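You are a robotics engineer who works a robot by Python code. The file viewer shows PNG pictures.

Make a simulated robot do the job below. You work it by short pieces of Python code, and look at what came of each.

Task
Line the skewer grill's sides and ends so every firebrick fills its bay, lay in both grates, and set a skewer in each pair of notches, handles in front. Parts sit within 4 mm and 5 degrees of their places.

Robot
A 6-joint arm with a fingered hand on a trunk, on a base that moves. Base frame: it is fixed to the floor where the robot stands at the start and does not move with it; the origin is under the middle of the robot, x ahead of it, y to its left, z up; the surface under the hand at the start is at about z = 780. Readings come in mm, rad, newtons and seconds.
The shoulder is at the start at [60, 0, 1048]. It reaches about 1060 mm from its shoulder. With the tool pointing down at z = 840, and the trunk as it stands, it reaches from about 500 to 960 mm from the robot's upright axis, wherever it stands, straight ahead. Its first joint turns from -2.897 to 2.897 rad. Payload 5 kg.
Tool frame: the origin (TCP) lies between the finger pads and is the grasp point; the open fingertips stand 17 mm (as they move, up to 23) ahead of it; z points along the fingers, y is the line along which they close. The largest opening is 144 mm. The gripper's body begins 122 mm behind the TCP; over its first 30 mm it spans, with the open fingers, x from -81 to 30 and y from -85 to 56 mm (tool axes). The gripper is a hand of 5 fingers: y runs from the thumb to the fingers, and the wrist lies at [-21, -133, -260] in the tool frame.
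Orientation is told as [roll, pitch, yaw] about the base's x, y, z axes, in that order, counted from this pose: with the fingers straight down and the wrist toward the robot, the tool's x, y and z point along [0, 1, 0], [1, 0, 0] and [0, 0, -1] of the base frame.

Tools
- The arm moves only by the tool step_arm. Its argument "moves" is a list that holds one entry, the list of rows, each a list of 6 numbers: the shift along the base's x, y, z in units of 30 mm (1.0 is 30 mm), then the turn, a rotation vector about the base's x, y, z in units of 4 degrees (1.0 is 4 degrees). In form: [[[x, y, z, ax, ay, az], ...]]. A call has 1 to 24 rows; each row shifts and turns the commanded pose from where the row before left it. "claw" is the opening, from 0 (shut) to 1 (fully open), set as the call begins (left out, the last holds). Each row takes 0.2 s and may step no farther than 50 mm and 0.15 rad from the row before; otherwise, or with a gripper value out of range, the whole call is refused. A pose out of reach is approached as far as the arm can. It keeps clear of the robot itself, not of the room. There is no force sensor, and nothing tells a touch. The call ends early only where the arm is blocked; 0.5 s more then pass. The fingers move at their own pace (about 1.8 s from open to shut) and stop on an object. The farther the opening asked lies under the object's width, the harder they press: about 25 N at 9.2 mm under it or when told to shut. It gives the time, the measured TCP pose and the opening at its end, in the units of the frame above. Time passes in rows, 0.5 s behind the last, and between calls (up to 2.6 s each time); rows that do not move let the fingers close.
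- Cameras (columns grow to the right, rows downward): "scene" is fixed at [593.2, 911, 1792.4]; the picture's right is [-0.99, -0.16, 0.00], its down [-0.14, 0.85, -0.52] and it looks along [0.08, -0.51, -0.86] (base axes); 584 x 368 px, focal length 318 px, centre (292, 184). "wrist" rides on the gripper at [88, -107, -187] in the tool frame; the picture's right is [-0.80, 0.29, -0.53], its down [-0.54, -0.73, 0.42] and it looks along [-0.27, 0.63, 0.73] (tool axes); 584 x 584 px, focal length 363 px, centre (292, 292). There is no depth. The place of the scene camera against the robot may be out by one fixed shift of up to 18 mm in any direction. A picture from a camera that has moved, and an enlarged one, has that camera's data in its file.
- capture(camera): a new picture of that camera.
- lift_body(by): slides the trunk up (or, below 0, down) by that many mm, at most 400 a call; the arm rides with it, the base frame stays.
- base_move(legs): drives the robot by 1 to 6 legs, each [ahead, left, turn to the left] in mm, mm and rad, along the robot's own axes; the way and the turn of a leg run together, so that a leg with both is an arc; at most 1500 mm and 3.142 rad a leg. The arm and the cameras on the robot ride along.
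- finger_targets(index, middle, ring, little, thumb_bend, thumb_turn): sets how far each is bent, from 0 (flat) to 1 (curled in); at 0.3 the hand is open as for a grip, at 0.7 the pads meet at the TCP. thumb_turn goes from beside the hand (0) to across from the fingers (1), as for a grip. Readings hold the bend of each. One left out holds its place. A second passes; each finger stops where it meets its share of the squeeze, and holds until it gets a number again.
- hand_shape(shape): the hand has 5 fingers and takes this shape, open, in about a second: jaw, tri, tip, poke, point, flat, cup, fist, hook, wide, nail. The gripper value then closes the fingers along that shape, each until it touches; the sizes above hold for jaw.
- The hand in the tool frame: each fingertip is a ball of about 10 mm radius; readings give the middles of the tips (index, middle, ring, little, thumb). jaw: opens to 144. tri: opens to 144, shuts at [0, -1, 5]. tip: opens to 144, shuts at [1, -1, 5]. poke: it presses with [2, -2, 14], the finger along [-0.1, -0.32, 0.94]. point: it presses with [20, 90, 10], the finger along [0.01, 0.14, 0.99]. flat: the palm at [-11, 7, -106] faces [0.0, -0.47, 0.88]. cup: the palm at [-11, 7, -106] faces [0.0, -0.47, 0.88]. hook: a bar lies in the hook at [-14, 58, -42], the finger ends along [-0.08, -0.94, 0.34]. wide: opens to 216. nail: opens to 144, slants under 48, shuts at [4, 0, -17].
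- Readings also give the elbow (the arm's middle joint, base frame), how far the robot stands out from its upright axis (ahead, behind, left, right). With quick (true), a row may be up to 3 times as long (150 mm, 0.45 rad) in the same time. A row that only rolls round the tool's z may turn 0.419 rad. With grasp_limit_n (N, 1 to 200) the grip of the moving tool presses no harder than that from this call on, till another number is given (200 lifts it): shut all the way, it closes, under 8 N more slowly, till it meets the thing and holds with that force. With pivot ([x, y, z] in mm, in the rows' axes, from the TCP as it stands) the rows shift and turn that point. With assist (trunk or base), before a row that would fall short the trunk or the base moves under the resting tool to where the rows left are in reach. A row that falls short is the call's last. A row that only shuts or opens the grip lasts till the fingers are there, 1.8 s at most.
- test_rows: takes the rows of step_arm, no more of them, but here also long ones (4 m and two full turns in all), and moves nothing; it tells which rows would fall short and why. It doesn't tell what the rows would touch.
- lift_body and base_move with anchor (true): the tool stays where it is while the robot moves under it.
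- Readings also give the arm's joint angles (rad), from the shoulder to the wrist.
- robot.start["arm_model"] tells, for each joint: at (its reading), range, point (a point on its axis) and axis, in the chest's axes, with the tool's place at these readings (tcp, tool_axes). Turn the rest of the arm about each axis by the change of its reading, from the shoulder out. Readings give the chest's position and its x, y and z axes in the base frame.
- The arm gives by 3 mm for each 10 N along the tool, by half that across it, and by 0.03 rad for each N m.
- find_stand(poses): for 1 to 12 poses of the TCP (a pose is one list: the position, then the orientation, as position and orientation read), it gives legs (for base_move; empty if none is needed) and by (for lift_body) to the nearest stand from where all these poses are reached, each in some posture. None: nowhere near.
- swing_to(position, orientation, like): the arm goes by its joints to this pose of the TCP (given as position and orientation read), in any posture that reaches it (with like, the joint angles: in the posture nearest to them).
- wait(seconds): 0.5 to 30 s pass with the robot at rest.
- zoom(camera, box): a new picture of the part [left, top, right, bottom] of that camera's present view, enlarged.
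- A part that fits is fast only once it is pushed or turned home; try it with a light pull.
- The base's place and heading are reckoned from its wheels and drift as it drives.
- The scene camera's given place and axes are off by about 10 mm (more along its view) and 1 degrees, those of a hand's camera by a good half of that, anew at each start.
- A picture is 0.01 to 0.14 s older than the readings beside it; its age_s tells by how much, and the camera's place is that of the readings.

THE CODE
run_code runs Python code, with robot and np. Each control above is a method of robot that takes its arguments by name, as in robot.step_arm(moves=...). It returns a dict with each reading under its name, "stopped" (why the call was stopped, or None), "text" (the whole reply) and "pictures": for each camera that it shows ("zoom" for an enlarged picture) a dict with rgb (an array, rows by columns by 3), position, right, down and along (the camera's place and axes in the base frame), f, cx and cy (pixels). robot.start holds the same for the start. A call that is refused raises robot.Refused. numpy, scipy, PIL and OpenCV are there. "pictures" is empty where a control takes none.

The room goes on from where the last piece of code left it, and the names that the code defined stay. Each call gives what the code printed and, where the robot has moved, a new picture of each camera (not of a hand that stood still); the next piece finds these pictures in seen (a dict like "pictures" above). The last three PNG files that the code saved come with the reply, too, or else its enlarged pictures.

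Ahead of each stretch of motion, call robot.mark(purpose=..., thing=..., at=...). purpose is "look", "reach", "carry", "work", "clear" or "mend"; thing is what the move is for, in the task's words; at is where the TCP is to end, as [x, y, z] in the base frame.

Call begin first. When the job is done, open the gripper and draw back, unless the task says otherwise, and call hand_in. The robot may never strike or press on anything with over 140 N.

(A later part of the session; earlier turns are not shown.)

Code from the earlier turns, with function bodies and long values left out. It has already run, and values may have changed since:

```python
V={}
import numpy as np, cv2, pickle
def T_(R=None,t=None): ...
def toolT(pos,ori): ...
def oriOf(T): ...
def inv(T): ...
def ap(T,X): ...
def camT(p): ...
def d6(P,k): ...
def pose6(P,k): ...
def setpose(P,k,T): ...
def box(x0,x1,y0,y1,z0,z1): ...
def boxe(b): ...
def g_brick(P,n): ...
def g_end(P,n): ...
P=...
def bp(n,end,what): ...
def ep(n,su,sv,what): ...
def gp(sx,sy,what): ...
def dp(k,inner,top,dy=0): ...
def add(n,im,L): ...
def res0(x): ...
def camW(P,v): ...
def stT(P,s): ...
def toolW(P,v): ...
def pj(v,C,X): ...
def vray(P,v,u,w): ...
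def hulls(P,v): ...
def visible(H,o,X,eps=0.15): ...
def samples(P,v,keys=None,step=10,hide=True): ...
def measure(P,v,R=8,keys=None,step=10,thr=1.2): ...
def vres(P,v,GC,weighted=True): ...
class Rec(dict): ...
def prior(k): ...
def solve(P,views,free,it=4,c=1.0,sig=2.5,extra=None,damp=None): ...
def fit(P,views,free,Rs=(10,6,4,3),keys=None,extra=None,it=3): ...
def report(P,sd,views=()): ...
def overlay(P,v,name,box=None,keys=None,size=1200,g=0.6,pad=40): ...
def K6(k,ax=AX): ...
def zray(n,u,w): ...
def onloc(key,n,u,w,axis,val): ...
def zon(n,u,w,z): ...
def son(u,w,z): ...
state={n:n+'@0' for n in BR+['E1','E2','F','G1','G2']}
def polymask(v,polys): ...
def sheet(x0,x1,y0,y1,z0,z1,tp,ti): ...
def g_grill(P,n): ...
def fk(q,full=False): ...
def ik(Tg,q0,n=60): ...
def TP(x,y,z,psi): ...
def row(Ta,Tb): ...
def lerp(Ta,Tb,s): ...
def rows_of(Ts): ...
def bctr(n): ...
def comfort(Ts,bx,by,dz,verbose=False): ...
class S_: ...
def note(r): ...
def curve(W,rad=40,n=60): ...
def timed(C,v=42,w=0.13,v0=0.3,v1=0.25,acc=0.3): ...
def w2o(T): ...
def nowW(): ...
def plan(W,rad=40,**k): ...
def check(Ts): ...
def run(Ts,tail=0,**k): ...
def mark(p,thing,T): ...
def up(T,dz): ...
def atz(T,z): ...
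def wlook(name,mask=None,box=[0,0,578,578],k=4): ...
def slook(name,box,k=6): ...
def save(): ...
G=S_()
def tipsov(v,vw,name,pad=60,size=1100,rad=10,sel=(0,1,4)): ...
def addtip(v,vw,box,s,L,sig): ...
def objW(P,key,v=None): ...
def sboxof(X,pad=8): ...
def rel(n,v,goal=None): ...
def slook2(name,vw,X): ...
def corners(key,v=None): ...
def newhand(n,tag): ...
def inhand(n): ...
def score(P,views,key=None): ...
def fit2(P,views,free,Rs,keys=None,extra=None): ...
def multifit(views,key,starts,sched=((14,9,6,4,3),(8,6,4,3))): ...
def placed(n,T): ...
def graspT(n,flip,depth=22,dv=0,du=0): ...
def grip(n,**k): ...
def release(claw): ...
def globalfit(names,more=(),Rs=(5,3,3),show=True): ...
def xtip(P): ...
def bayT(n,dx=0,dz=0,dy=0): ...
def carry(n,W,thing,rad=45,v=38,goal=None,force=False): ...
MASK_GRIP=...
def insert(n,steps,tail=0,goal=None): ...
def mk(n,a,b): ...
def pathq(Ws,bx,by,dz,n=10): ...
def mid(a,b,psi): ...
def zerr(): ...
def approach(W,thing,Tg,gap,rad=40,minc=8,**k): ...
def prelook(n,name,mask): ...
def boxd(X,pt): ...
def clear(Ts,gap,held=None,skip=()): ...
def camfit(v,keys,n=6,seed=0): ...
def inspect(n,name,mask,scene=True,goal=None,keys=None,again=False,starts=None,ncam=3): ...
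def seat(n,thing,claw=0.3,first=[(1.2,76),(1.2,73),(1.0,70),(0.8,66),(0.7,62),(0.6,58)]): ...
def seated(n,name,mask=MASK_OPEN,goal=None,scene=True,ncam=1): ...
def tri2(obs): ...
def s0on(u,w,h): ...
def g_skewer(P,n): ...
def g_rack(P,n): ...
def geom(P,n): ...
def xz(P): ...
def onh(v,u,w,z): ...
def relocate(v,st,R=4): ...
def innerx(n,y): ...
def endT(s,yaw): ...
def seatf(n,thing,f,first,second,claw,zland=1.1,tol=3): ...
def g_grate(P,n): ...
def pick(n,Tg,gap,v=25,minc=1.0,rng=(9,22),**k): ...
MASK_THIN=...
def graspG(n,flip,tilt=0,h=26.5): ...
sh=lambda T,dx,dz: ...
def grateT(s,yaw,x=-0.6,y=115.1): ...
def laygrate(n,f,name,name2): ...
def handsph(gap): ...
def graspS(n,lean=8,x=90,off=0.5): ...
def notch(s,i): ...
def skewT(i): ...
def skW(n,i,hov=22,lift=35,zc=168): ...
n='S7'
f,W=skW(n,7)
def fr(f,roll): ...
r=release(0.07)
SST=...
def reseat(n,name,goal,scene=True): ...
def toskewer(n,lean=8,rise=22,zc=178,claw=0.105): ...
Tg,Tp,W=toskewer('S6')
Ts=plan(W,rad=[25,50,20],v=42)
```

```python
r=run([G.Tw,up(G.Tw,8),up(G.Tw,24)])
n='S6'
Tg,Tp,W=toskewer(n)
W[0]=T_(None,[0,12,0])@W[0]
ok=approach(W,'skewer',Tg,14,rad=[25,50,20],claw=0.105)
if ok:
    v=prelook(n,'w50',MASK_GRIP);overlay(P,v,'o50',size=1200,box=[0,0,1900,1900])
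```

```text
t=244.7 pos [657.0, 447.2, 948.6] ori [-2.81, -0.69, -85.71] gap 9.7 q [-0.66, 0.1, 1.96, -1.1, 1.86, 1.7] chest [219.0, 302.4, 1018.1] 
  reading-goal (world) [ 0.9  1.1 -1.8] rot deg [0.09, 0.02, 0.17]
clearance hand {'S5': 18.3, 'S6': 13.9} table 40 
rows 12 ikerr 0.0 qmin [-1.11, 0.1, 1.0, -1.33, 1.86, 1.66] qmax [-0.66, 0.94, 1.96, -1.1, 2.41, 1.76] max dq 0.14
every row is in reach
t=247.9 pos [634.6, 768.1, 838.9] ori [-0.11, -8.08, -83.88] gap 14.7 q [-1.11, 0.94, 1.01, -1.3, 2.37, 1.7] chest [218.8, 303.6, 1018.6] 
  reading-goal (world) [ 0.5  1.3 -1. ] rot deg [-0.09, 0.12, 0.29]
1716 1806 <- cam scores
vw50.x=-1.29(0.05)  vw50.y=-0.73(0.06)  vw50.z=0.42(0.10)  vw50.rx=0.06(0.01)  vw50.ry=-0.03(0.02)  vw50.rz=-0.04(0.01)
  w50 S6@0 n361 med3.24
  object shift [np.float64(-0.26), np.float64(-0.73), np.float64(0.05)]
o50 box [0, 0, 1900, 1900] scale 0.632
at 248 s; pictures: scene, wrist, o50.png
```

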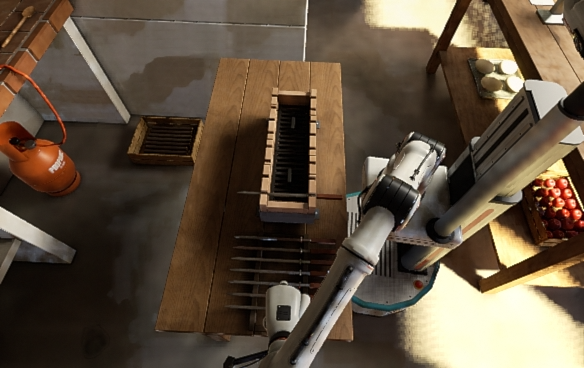

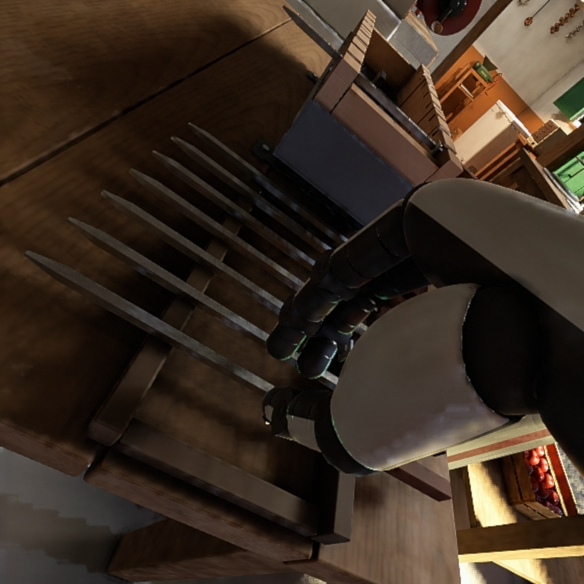

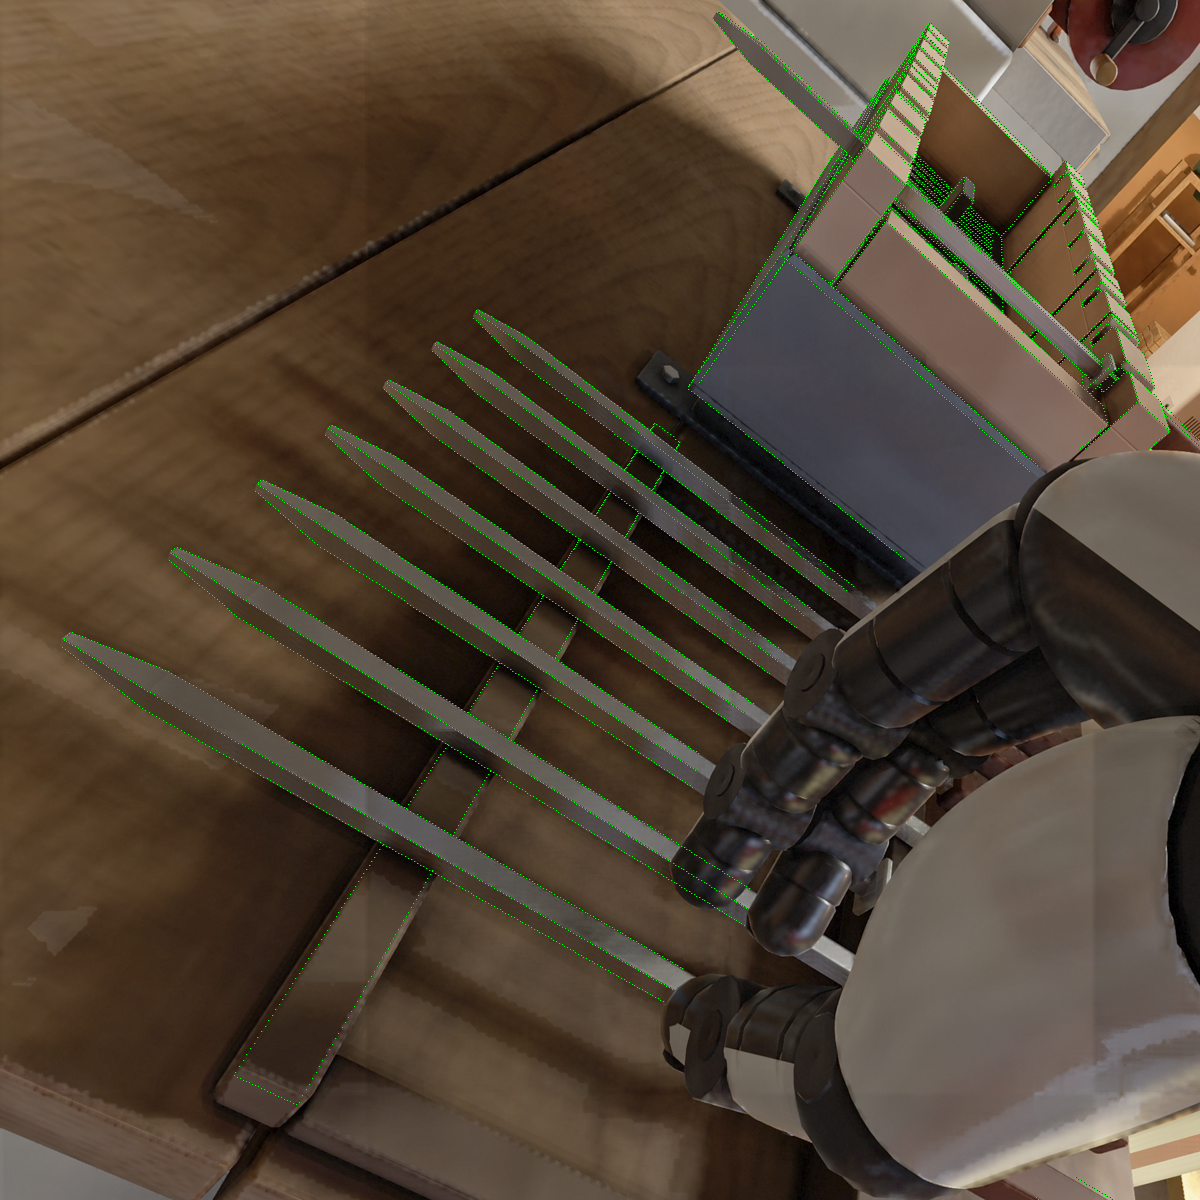

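```python
def takeS(n,i,name,gap,lean=8,off=1.5):
    Tg=up(graspS(n,lean,off=off),0.6)
    r=pick(n,Tg,gap,v=14,minc=0.5,rng=(0.5,7))
    # expected place of the blade in the pinch (from the earlier grips)
    k=state[n];P[k+'.x']=HS['x'];P[k+'.z']=HS['z'];P[k+'.ry']=HS['ry'];P[k+'.rz']=HS['rz']
    f,W=skW(n,i,hov=22)
    ok=carry(n,W,'skewer',rad=[25,50],v=40,goal=f())
    if ok:
        d,w=inspect(n,name,MASK_THIN,goal=f(),ncam=1,starts=HST)
        overlay(P,V[name],'o'+name[1:],size=1200)
    return f
HS={a:P['S7@h47.'+a] for a in ('x','z','ry','rz')};print(HS)
HST=[(0,0,0,0,0,0),(0,0,1.5,0,0,0),(0,0,-1.5,0,0,0),(-2,0,0,0,0,-0.022),(2,0,0,0,0,0.022),(0,0,2.5,0,0.028,0),(0,0,-2.5,0,-0.028,0)]
f=takeS('S6',6,'w51',14.7,off=2.0)
```

```text
{'x': 2.943560619028774, 'z': -7.518655950290404, 'ry': -0.0478980483352673, 'rz': 1.60850355653305}
clearance hand {'S5': 2.7, 'S6': 2.4, 'R': 17.0} table 15 
t=249.4 pos [633.3, 767.2, 815.3] ori [-0.11, -8.08, -83.88] gap 14.7 q [-1.11, 0.96, 1.03, -1.25, 2.31, 1.76] chest [218.8, 303.6, 1018.7] 
  reading-goal (world) [-0.4 -0.1 -0.2] rot deg [-0.09, 0.12, 0.24]
[[11.8, 17.6, 6.3], [-12.4, 16.8, 4.8], [-35.7, -9.5, -78.1], [-51.7, -11.9, -87.9], [-0.2, -19.4, 3.7]]
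t=251.1 pos [633.4, 767.3, 815.2] ori [-0.11, -8.08, -83.88] gap 3.8 q [-1.11, 0.96, 1.03, -1.25, 2.31, 1.76] chest [218.8, 303.7, 1018.6] 
[[13.4, 10.5, 4.6], [-12.1, 11.2, 5.6], [-34.8, -9.0, -90.4], [-52.6, -8.9, -97.0], [-0.2, -11.2, 3.7]] [0.7, 0.7, 1.0, 1.0, 0.69, 1.0]
clearance hand {'E2': 14.4, 'S5': 23.3, 'S7': 5.7} table 48 load {'B4': 11.5, 'B5': 8.3, 'B8': 6.4, 'E2': 21.3, 'S5': 17.7, 'S7': 8.5}
rows 14 ikerr 0.0 qmin [-1.11, 0.09, 1.02, -1.3, 1.85, 1.7] qmax [-0.61, 0.97, 2.03, -1.22, 2.37, 1.76] max dq 0.13
every row is in reach
t=255.0 pos [662.5, 388.7, 943.2] ori [-2.41, -8.25, -85.54] gap 3.8 q [-0.62, 0.09, 2.04, -1.22, 1.86, 1.71] chest [219.9, 302.4, 1018.3] 
  reading-goal (world) [-0.6  0.9 -1.6] rot deg [-0.15, -0.05, 0.07]
[[13.4, 10.5, 4.6], [-12.1, 11.2, 5.6], [-35.0, -6.7, -93.1], [-53.0, -7.3, -101.1], [0.7, -11.3, 3.8]]
1921 1930 1930 <- cam scores
334 334 333 332 332 73 332 313 <- scores
vw51.x=-0.28(0.03)  vw51.y=0.64(0.02)  vw51.z=0.80(0.05)  vw51.rx=-0.07(0.01)  vw51.ry=-0.05(0.02)  vw51.rz=-0.04(0.01)  S6@h51.x=2.33(0.17)  S6@h51.y=-90.03(0.47)  S6@h51.z=-7.98(0.28)  S6@h51.rx=6.12(0.47)  S6@h51.ry=-1.85(0.26)  S6@h51.rz=91.09(0.16)
  w51 B1@g n69 med0.65; B2@g n205 med0.49; B5@g n301 med0.89; B6@g n80 med0.89; B7@g n190 med0.86; B8@g n113 med0.74; E1@g n79 med0.54; E2@g n138 med1.70; F@0 n1104 med0.69; G1@g n740 med1.20; G2@g n659 med0.60; S6@h51 n397 med0.35; S7@g n539 med0.50
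  s51 B2@g n6 med0.69; B4@g n9 med1.68; B5@g n81 med0.69; B8@g n66 med0.41; E2@g n47 med0.50; F@0 n144 med1.00; G1@g n106 med1.30; S6@h51 n121 med0.47; S7@g n170 med0.43
S6 off its place (grill axes): mm [-0.16, 0.95, 21.07] deg [-2.16, 0.59, -1.01]
o51 box [0, 0, 2312, 2312] scale 0.519
at 255 s; pictures: scene, wrist, o51.png
```

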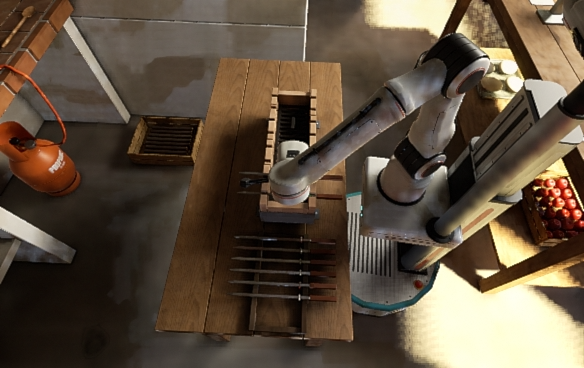

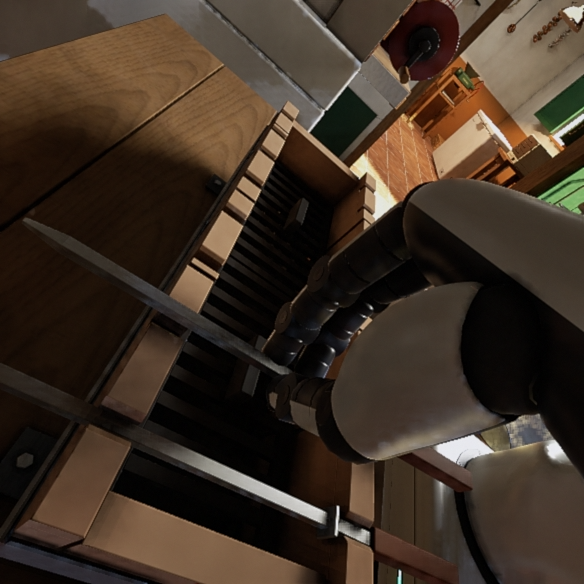

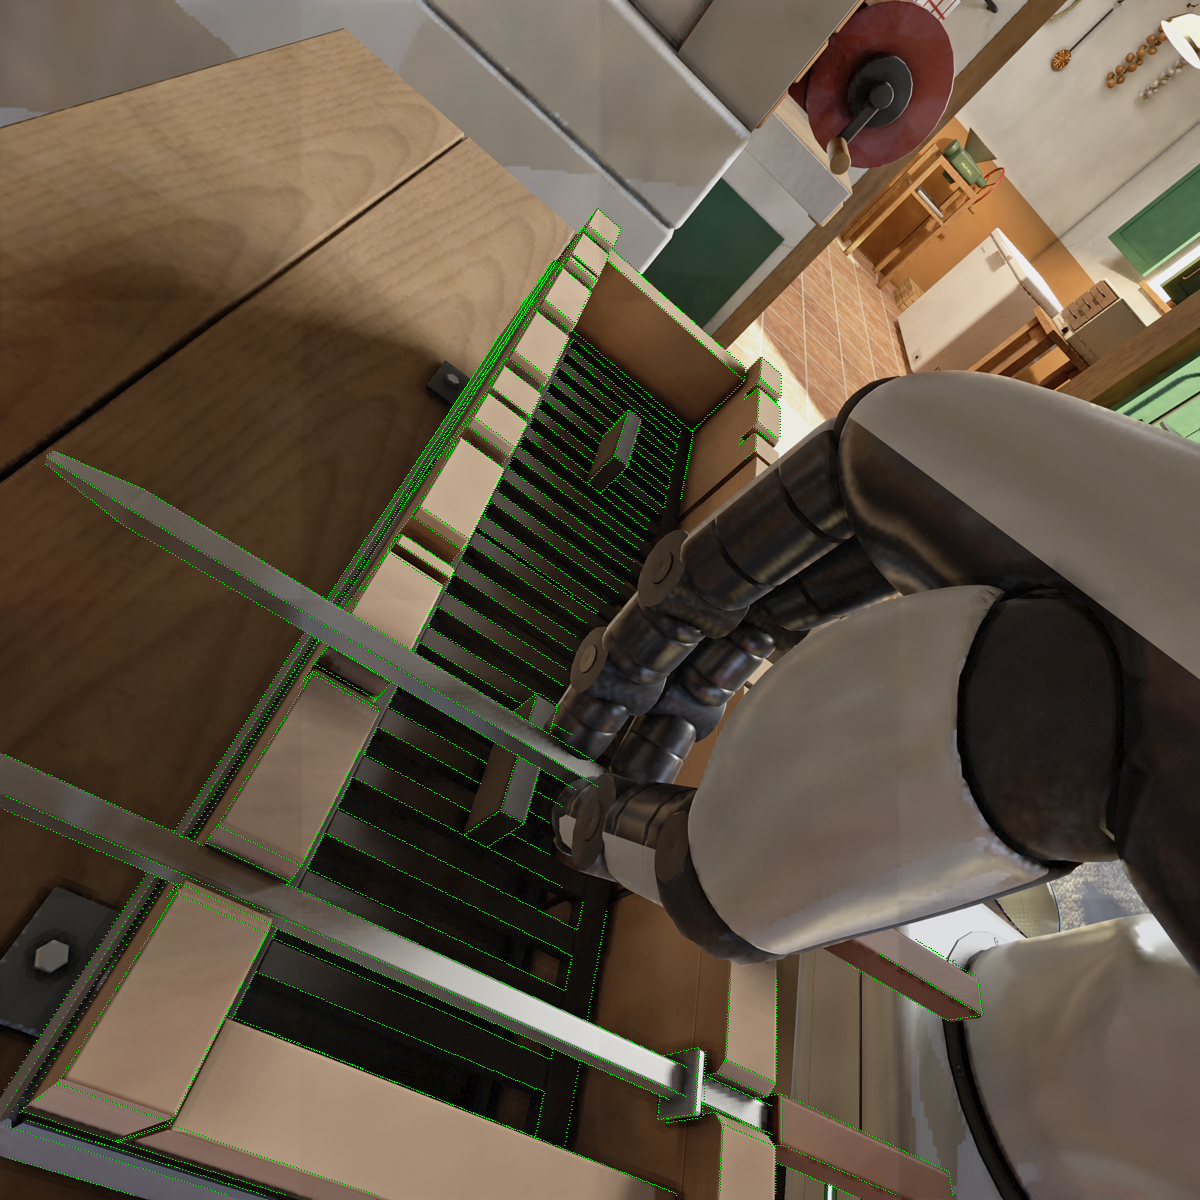

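```python
def lowerS(n,f,name,dz=1.0,dy=0,roll=0):
    Hi=inv(inhand(n));g=lambda r:fr(f,r)
    Ts=[G.Tw,g(roll*.3)(0,18.5)@Hi,g(roll*.6)(0,14)@Hi,g(roll)(dy/2,7.5)@Hi,g(roll)(dy,dz)@Hi]
    c=clear(Ts,4,held=n)
    r=run(Ts);print(r['fingertips'],'zerr',zerr());assert not r['stopped']
    d,w=inspect(n,name,MASK_THIN,goal=f(),ncam=0,starts=HST[:3])
    overlay(P,V[name],'o'+name[1:],size=1200,box=[0,700,2100,2312])
    return d,w
n='S6';d,w=lowerS(n,f,'w52')
```

```text
clearance hand {'G1': 22.8, 'S7': 22.4} table 127 load {'B4': 10.8, 'B5': 1.1, 'B8': 0.8}
t=256.3 pos [663.3, 389.3, 926.8] ori [-2.01, -6.02, -84.63] gap 3.8 q [-0.6, 0.09, 2.07, -1.17, 1.76, 1.75] chest [219.8, 302.3, 1018.4] 
  reading-goal (world) [0.6 0.5 1.3] rot deg [0.11, 0.29, -0.04]
[[13.4, 10.5, 4.6], [-12.1, 11.2, 5.6], [-35.0, -6.7, -93.1], [-53.0, -7.3, -101.1], [0.7, -11.3, 3.8]] zerr 1.2749972712521185
1939 1964 <- cam scores
317 317 318 317 <- scores
vw52.x=-0.13(0.02)  vw52.y=0.07(0.01)  vw52.z=0.06(0.04)  vw52.rx=-0.01(0.01)  vw52.ry=0.08(0.02)  vw52.rz=-0.05(0.01)  S6@h52.x=2.08(0.14)  S6@h52.y=-90.01(0.47)  S6@h52.z=-7.43(0.26)  S6@h52.rx=6.12(0.48)  S6@h52.ry=-1.71(0.26)  S6@h52.rz=91.03(0.16)
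  w52 B1@g n73 med0.79; B2@g n198 med0.62; B5@g n318 med1.01; B6@g n79 med0.90; B7@g n200 med0.89; B8@g n116 med0.63; E1@g n83 med0.52; E2@g n171 med1.47; F@0 n1202 med0.65; G1@g n672 med1.23; G2@g n645 med0.62; S6@h52 n369 med0.29; S7@g n568 med0.50
  s52 B2@g n10 med0.50; B4@g n12 med1.95; B5@g n76 med0.70; B8@g n59 med0.39; E2@g n50 med0.42; F@0 n140 med1.08; G1@g n93 med1.35; S6@h52 n140 med0.59; S7@g n167 med0.39
S6 off its place (grill axes): mm [0.16, 0.61, 2.85] deg [0.1, 0.36, -0.16]
o52 box [0, 700, 2100, 2312] scale 0.571
at 256 s; pictures: scene, wrist, o52.png
```

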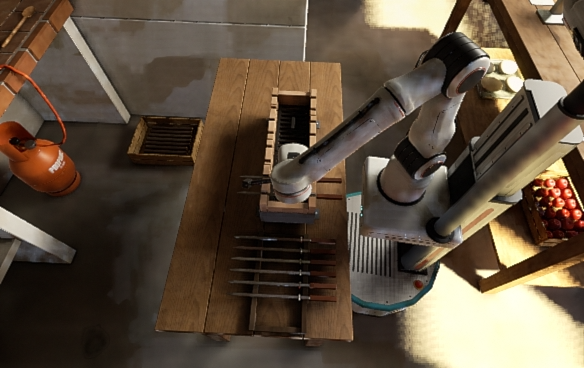

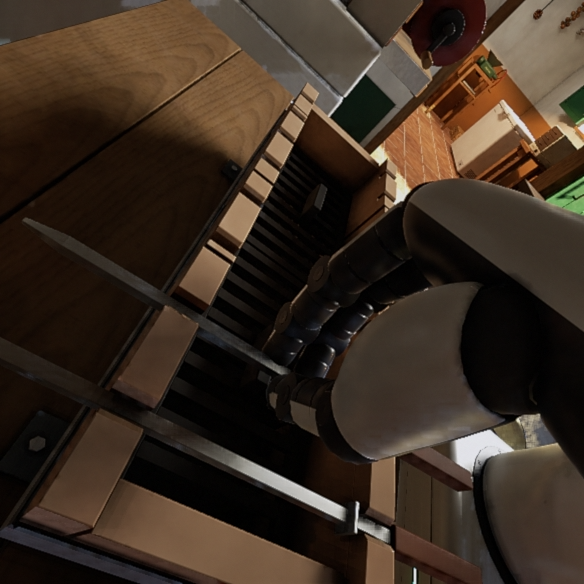

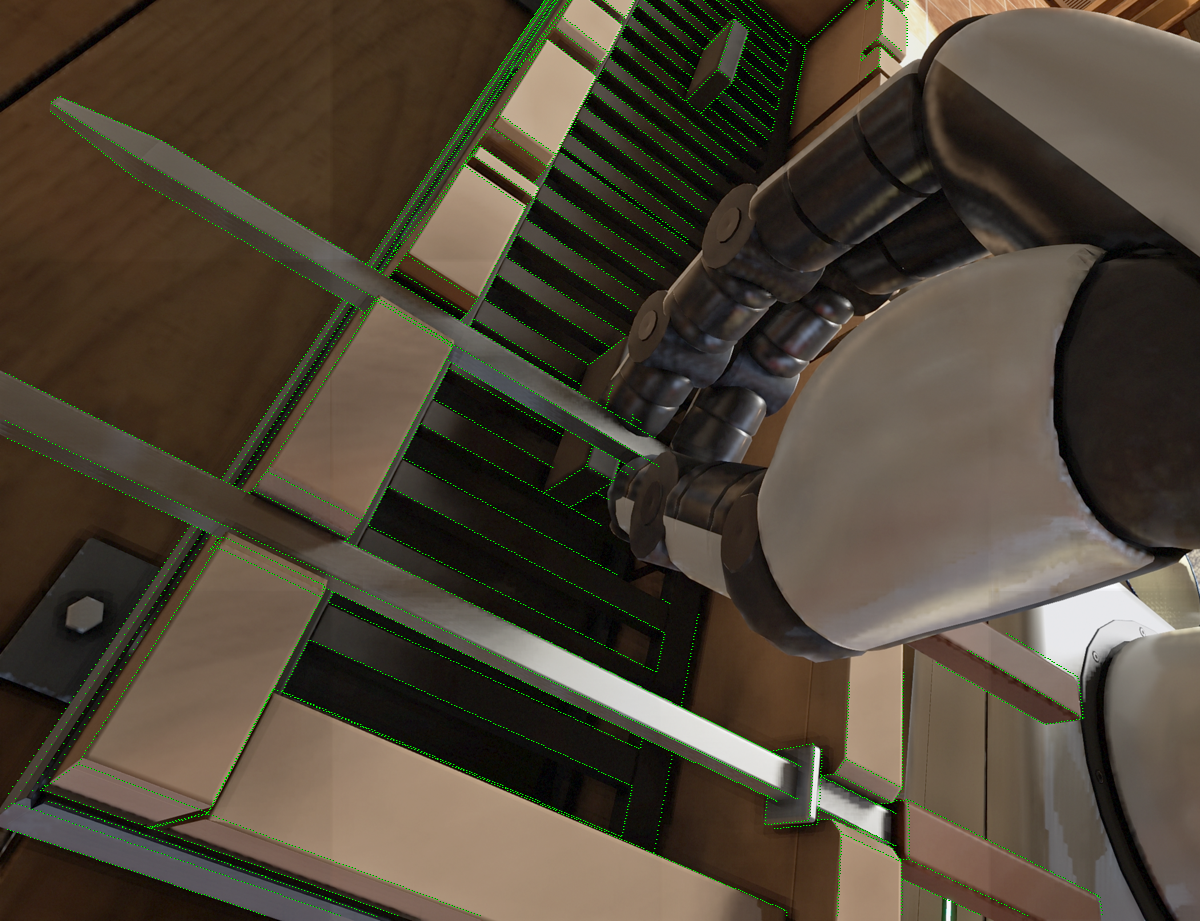

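```python
CL=0.095
def letgo(n,f,claw=CL,rise=24):
    T0=G.Tw;mark('clear','skewer',up(T0,rise))
    Ts=[T0,T0,up(T0,8),up(T0,rise)]
    placed(n,f());clear(Ts,claw*137,skip=(n,))
    r=run(Ts,claw=claw);assert not r['stopped'];print(r['fingertips'])
def seatS(n,name,f):
    k=state[n];v=wlook(name,MASK_GRIP);vv=[v,slook2('s'+name[1:],v,corners(k,v))]
    camfit(v,[o for o in v['objs'] if o!=k],n=0)
    return reseat(n,name,f())
def nextS(n,name,lean=8):
    Tg,Tp,W=toskewer(n,lean)
    W[0]=T_(None,[0,12,0])@W[0]
    ok=approach(W,'skewer',Tg,13,rad=[25,50,20])
    assert ok
    v=prelook(n,name,MASK_GRIP);overlay(P,v,'o'+name[1:],size=1100,box=[0,0,1900,1900])
letgo('S6',f)
d,w=seatS('S6','w53',f)
overlay(P,V['w53'],'o53',size=1100,box=[0,700,2100,2312])
if np.abs(d).max()<2.2 and np.abs(w[1:]).max()<1.2:
    nextS('S5','w54')
```

```text
clearance hand {'G1': 24.2, 'S7': 19.4} table 127 
t=258.2 pos [663.0, 388.8, 950.1] ori [-2.01, -5.96, -84.63] gap 14.7 q [-0.6, 0.06, 2.05, -1.19, 1.82, 1.69] chest [219.8, 302.3, 1018.3] 
  reading-goal (world) [ 0.2 -0.2 -0.4] rot deg [0.09, 0.06, 0.05]
[[13.1, 16.3, 5.9], [-13.1, 16.3, 4.5], [-35.3, -9.8, -79.0], [-51.6, -10.9, -89.2], [0.1, -17.7, 3.5]]
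1864 1957 <- cam scores
291 292 291 92 293 86 281 92 <- scores
S6@g.x=-90.17(0.50)  S6@g.y=149.93(0.17)  S6@g.z=137.21(0.25)  S6@g.rx=1.36(0.53)  S6@g.ry=0.08(0.31)  S6@g.rz=0.07(0.19)
  w53 S6@g n345 med0.29
  s53 S6@g n130 med0.83
S6 off its place (grill axes): mm [0.03, 0.51, 0.22] deg [1.36, 0.09, -0.47]
o53 box [0, 700, 2100, 2312] scale 0.524
clearance hand {'S4': 18.6, 'S5': 13.7, 'S7': 23.0} table 40 
rows 12 ikerr 0.0 qmin [-1.08, 0.05, 1.18, -1.25, 1.82, 1.68] qmax [-0.6, 0.84, 2.05, -1.2, 2.28, 1.8] max dq 0.12
every row is in reach
t=261.1 pos [638.2, 731.4, 839.4] ori [0.0, -7.91, -83.88] gap 14.8 q [-1.08, 0.83, 1.2, -1.21, 2.22, 1.81] chest [220.2, 304.0, 1018.8] 
  reading-goal (world) [ 0.4  0.3 -0.5] rot deg [0.09, 0.02, 0.3]
2077 2077 <- cam scores
vw54.x=-0.06(0.03)  vw54.y=0.44(0.05)  vw54.z=-0.39(0.07)  vw54.rx=-0.03(0.01)  vw54.ry=0.03(0.02)  vw54.rz=0.04(0.01)
  w54 S5@0 n374 med0.53
  object shift [np.float64(-0.27), np.float64(-0.25), np.float64(0.06)]
o54 box [0, 0, 1900, 1900] scale 0.579
at 261 s; pictures: scene, wrist, o53.png, o54.png
```

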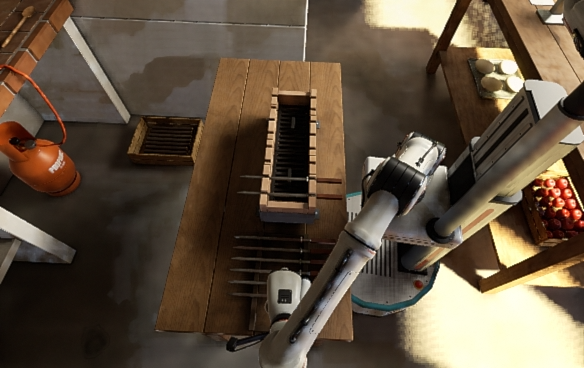

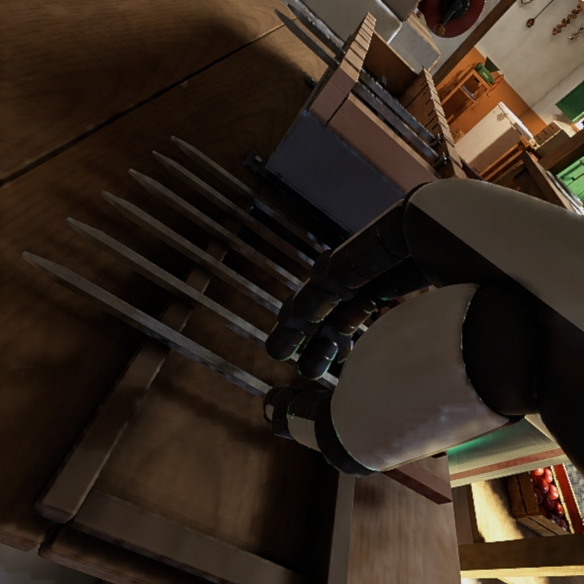

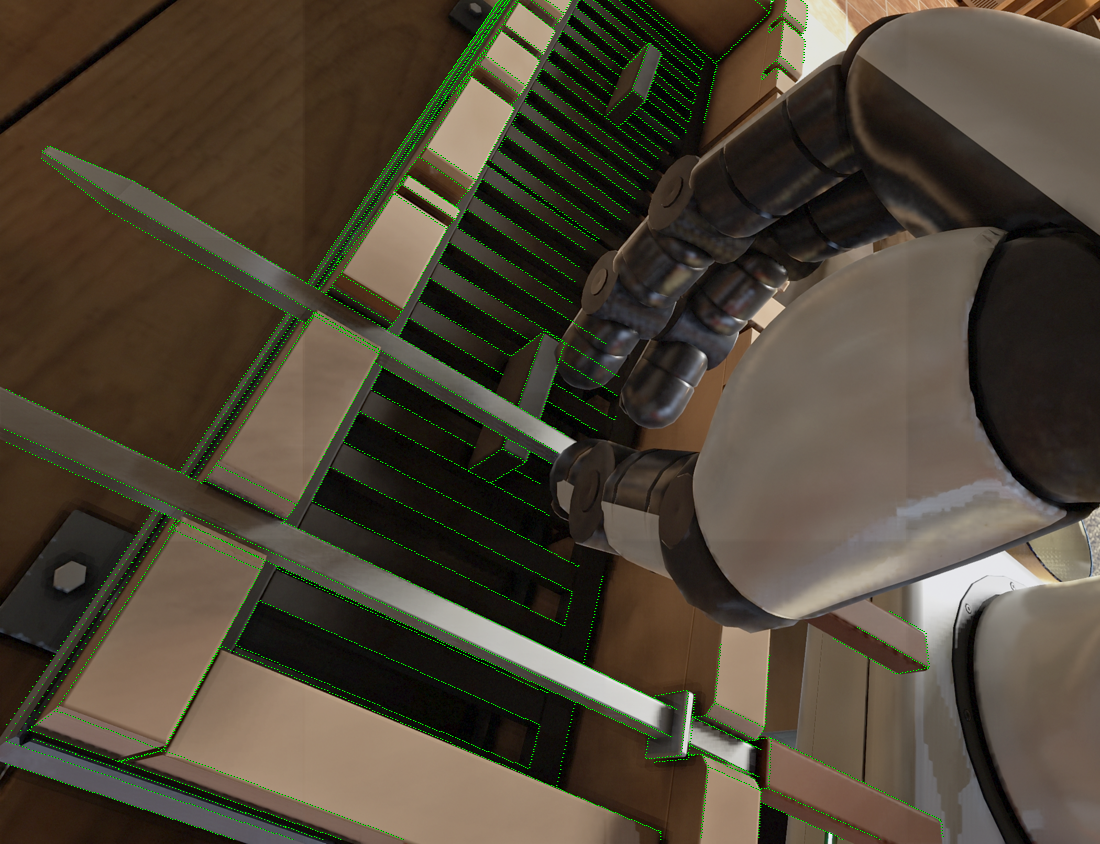

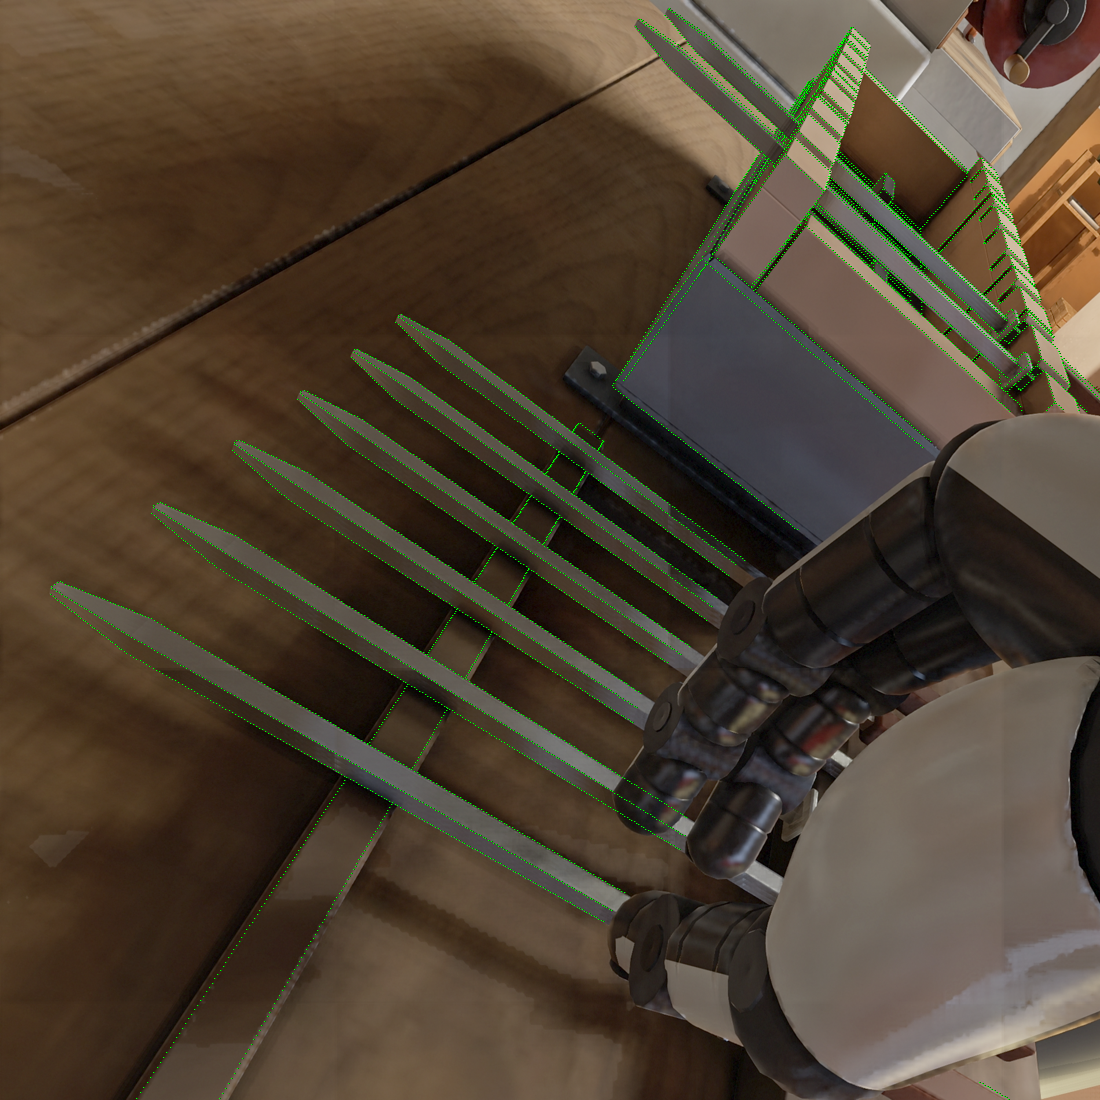

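```python
def skW(n,i,hov=22,lift=35,zc=174):
    f=skewT(i);Hi=inv(inhand(n));Th=f(0,hov)@Hi;T0=G.Tw
    dz=(Th[2,3]-(f(0,hov)[2,3]))
    zt=P['tz']+zc+dz
    Fi=inv(objW(P,'F@0'));y0=ap(Fi,T0[:3,3])[1];y1=ap(Fi,Th[:3,3])[1]
    s=np.clip((y0-305)/(y0-y1),0,1)
    b=atz(lerp(T0,Th,s),zt)
    c=atz(f(30,hov)@Hi,zt)
    return f,[up(T0,lift),b,c,Th]
def takeS(n,i,name,gap,lean=8,off=2.0):
    Tg=up(graspS(n,lean,off=off),0.6)
    r=pick(n,Tg,gap,v=14,minc=0.5,rng=(0.5,7))
    k=state[n];P[k+'.x']=HS['x'];P[k+'.z']=HS['z'];P[k+'.ry']=HS['ry'];P[k+'.rz']=HS['rz']
    f,W=skW(n,i,hov=22)
    ok=carry(n,W,'skewer',rad=[25,50,25],v=42,goal=f())
    assert ok
    d,w=inspect(n,name,MASK_THIN,goal=f(),ncam=1,starts=HST)
    overlay(P,V[name],'o'+name[1:],size=1100)
    return f,d,w
HS=dict(x=2.3,z=-7.6,ry=np.radians(-1.9),rz=np.radians(91.2))
n='S5';f,d,w=takeS(n,5,'w55',14.7)
```

```text
clearance hand {'S4': 3.1, 'S5': 2.4} table 15 
t=262.6 pos [637.7, 732.7, 815.1] ori [-0.06, -7.96, -84.17] gap 14.8 q [-1.08, 0.87, 1.2, -1.18, 2.18, 1.86] chest [220.3, 304.1, 1018.7] 
  reading-goal (world) [ 0.3  0.7 -0.4] rot deg [0.03, 0.07, -0.06]
[[13.1, 16.3, 5.9], [-13.1, 16.3, 4.5], [-36.1, -10.9, -79.0], [-52.7, -12.2, -88.1], [0.1, -17.7, 3.5]]
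t=263.9 pos [637.7, 732.6, 814.8] ori [-0.06, -7.96, -84.17] gap 2.8 q [-1.08, 0.87, 1.2, -1.18, 2.18, 1.86] chest [220.3, 304.1, 1018.7] 
[[13.0, 10.6, 6.1], [-12.6, 10.0, 5.5], [-35.7, -10.5, -85.8], [-50.9, -10.6, -93.6], [-0.3, -11.5, 4.2]] [0.7, 0.7, 0.98, 0.99, 0.69, 1.0]
clearance hand {'S6': 18.2, 'S7': 19.9} table 51 load {'B2': 8.2, 'B3': 24.2, 'B4': 6.5, 'B5': 13.7, 'B8': 17.3, 'S4': 21.1, 'S6': 20.1, 'S7': 20.6}
rows 14 ikerr 0.0 qmin [-1.08, 0.01, 1.2, -1.24, 1.74, 1.67] qmax [-0.49, 0.87, 2.13, -1.17, 2.23, 1.86] max dq 0.11
every row is in reach
t=267.2 pos [669.1, 329.1, 946.4] ori [-1.72, -7.73, -85.08] gap 2.3 q [-0.49, 0.01, 2.12, -1.23, 1.74, 1.68] chest [218.3, 301.5, 1018.2] 
  reading-goal (world) [-0.3  0.2  0.2] rot deg [0.3, 0.01, -0.06]
[[12.9, 8.9, 5.4], [-13.1, 9.6, 5.1], [-35.7, -5.5, -93.1], [-52.1, -7.6, -99.5], [-0.3, -11.5, 4.2]]
1881 2011 2012 <- cam scores
78 79 88 325 70 326 325 72 <- scores
vw55.x=-0.82(0.02)  vw55.y=0.59(0.02)  vw55.z=-1.43(0.05)  vw55.rx=-0.05(0.01)  vw55.ry=-0.11(0.02)  vw55.rz=-0.10(0.01)  S5@h55.x=3.34(0.15)  S5@h55.y=-90.88(0.52)  S5@h55.z=-8.37(0.24)  S5@h55.rx=5.62(0.44)  S5@h55.ry=-2.25(0.29)  S5@h55.rz=92.52(0.17)
  w55 B1@g n81 med0.58; B2@g n234 med0.37; B4@g n49 med0.39; B5@g n245 med1.45; B6@g n37 med1.23; B7@g n220 med0.98; B8@g n108 med0.46; E1@g n87 med0.42; F@0 n1192 med0.61; G1@g n796 med1.11; G2@g n621 med0.67; S5@h55 n393 med0.24; S6@g n554 med0.54
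  s55 B2@g n46 med0.57; B3@g n12 med0.92; B4@g n42 med0.71; B5@g n87 med0.80; B7@g n2 med1.16; B8@g n73 med0.38; E2@g n53 med0.31; F@0 n5 med0.93; G1@g n229 med1.13; G2@g n9 med1.61; S5@h55 n133 med0.87; S6@g n161 med0.51; S7@g n187 med0.25
S5 off its place (grill axes): mm [-1.14, 0.42, 22.56] deg [-2.03, -0.2, 1.33]
o55 box [0, 0, 2312, 2312] scale 0.476
at 267 s; pictures: scene, wrist, o55.png
```

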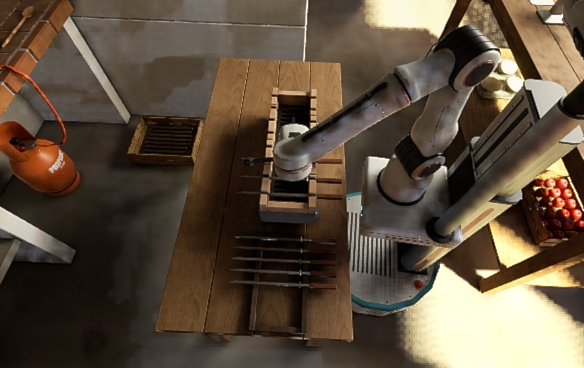

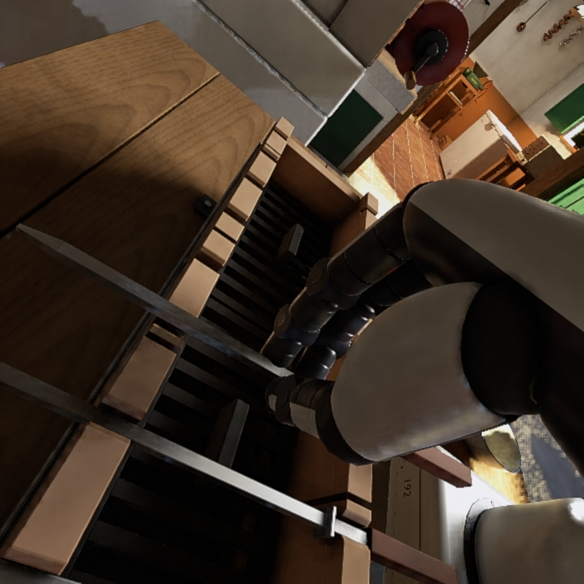

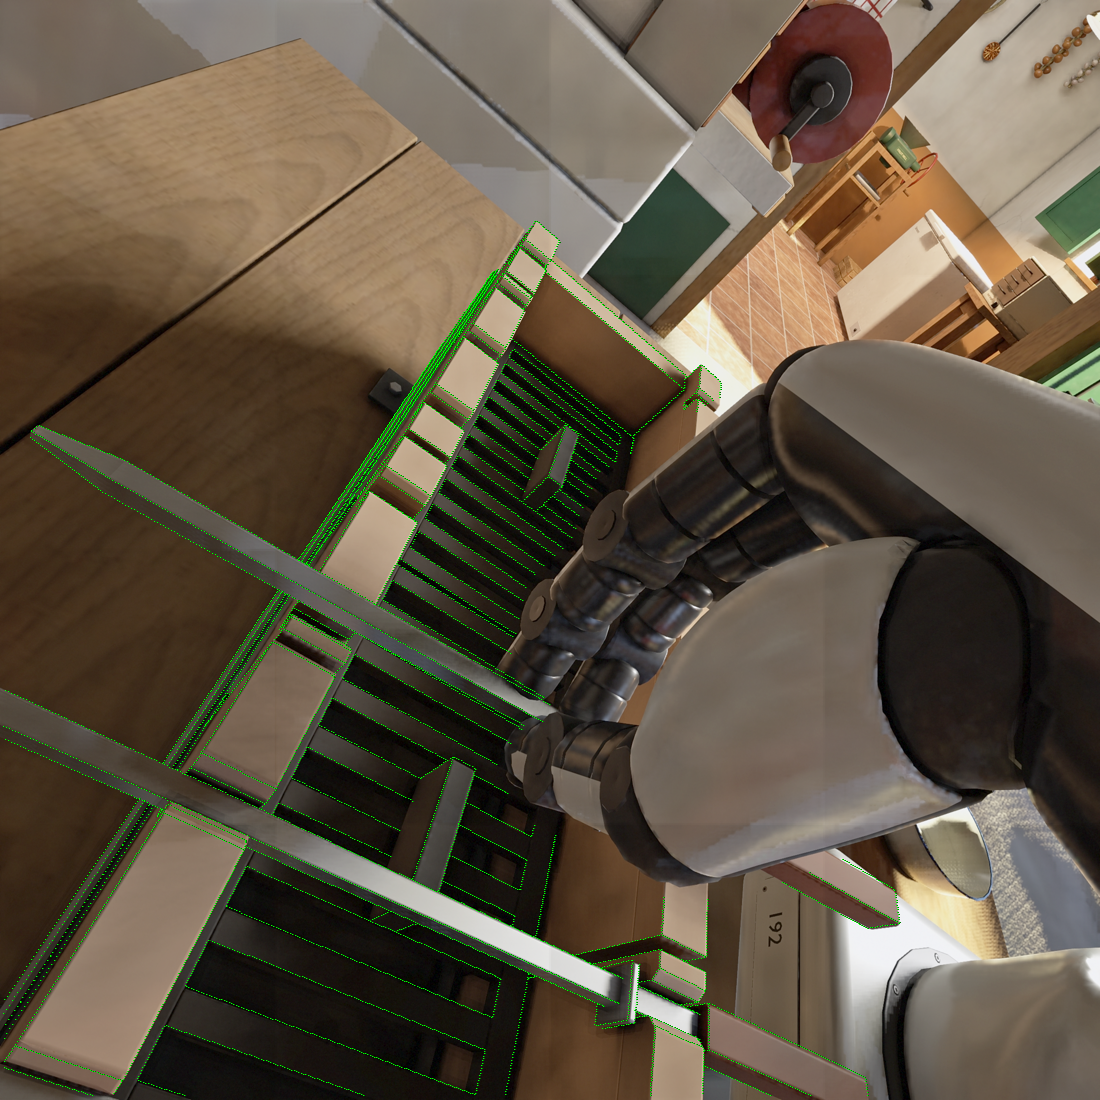

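```python
def finishS(n,f,k,nxt=None,lean=8,dz=0.8):
    d,w=lowerS(n,f,'w%d'%k,dz=dz)
    yf=d[1]+np.radians(w[2])*165;zf=d[2]-np.radians(w[1])*165
    print('far end dy %.1f dz %.1f'%(yf,zf))
    if not(abs(d[0])<2 and abs(d[1])<1.8 and abs(yf)<2 and -2<d[2]<3.8 and -2<zf<3.8): print('HOLD');return False
    letgo(n,f)
    d,w=seatS(n,'w%d'%(k+1),f)
    overlay(P,V['w%d'%(k+1)],'o%d'%(k+1),size=1000,box=[0,700,2100,2312])
    if not(np.abs(d).max()<2.2 and np.abs(w[1:]).max()<1.2): print('CHECK');return False
    if nxt: nextS(nxt,'w%d'%(k+2),lean)
    save();return True
finishS('S5',f,56,'S4')
```

```text
clearance hand {'G1': 20.3, 'S6': 24.9} table 127 load {'B2': 0.9, 'B3': 23.9, 'B4': 0.7, 'B5': 13.3}
t=268.5 pos [672.5, 327.9, 925.2] ori [-1.89, -5.73, -86.12] gap 2.5 q [-0.46, 0.03, 2.14, -1.18, 1.66, 1.73] chest [218.3, 301.5, 1018.3] 
  reading-goal (world) [ 2.3  0.2 -0.1] rot deg [-0.01, -0.1, 0.26]
[[10.8, 10.2, 5.8], [-12.9, 11.8, 4.8], [-35.7, -5.5, -93.1], [-52.1, -7.6, -99.5], [-1.1, -11.6, 4.2]] zerr -0.1437911578332205
1978 2006 <- cam scores
293 294 293 292 <- scores
vw56.x=-0.04(0.02)  vw56.y=0.53(0.02)  vw56.z=-0.42(0.05)  vw56.rx=-0.00(0.01)  vw56.ry=0.00(0.02)  vw56.rz=0.05(0.01)  S5@h56.x=3.44(0.14)  S5@h56.y=-91.31(0.47)  S5@h56.z=-8.42(0.22)  S5@h56.rx=6.52(0.47)  S5@h56.ry=-2.24(0.28)  S5@h56.rz=92.31(0.17)
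  w56 B1@g n83 med0.55; B2@g n261 med0.65; B4@g n54 med0.46; B5@g n235 med1.39; B6@g n52 med1.07; B7@g n234 med0.91; B8@g n117 med0.67; E1@g n93 med0.45; F@0 n1290 med0.61; G1@g n645 med1.40; G2@g n620 med0.65; S5@h56 n360 med0.24; S6@g n596 med0.57
  s56 B2@g n37 med0.52; B3@g n3 med1.61; B4@g n45 med0.50; B5@g n92 med0.72; B8@g n78 med0.35; E2@g n59 med0.37; F@0 n42 med1.30; G1@g n212 med1.03; S5@h56 n117 med0.82; S6@g n161 med0.50; S7@g n187 med0.28
S5 off its place (grill axes): mm [0.36, -0.2, 0.14] deg [0.81, -0.14, -0.16]
o56 box [0, 700, 2100, 2312] scale 0.571
far end dy -0.7 dz 0.5
clearance hand {'G1': 19.3, 'S6': 21.1} table 126 
t=270.4 pos [671.8, 327.0, 949.4] ori [-1.95, -5.61, -86.29] gap 15.3 q [-0.46, 0.0, 2.11, -1.2, 1.73, 1.66] chest [218.3, 301.4, 1018.2] 
  reading-goal (world) [ 0.8 -0.8  0.5] rot deg [0.17, 0.1, 0.01]
[[12.7, 16.4, 5.8], [-11.2, 16.8, 4.0], [-36.3, -8.0, -81.0], [-52.4, -10.7, -90.0], [-0.3, -18.0, 4.0]]
1992 2050 <- cam scores
242 293 294 78 293 109 229 89 <- scores
S5@g.x=-89.60(0.53)  S5@g.y=89.37(0.17)  S5@g.z=137.49(0.27)  S5@g.rx=1.13(0.52)  S5@g.ry=-0.13(0.32)  S5@g.rz=0.10(0.19)
  w57 S5@g n345 med0.27
  s57 S5@g n155 med0.80
S5 off its place (grill axes): mm [0.28, -0.31, 0.34] deg [1.13, -0.13, -0.11]
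o57 box [0, 700, 2100, 2312] scale 0.476
clearance hand {'S3': 18.5, 'S4': 13.7, 'S6': 23.4, 'S7': 20.0} table 40 
rows 13 ikerr 0.0 qmin [-1.05, 0.01, 1.33, -1.23, 1.73, 1.65] qmax [-0.46, 0.76, 2.1, -1.17, 2.18, 1.87] max dq 0.1
every row is in reach
t=273.5 pos [641.4, 695.1, 839.0] ori [-0.52, -8.25, -84.05] gap 15.3 q [-1.04, 0.76, 1.34, -1.16, 2.13, 1.86] chest [219.3, 303.1, 1018.0] 
  reading-goal (world) [ 0.  -0.2 -1. ] rot deg [-0.3, 0.49, 0.03]
1956 1954 <- cam scores
vw58.x=0.38(0.03)  vw58.y=1.37(0.04)  vw58.z=-0.53(0.06)  vw58.rx=0.03(0.01)  vw58.ry=0.06(0.02)  vw58.rz=0.10(0.01)
  w58 S4@0 n372 med0.59
  object shift [np.float64(-0.11), np.float64(-0.15), np.float64(0.05)]
o58 box [0, 0, 1900, 1900] scale 0.579
at 274 s; pictures: scene, wrist, o56.png, o57.png, o58.png
```

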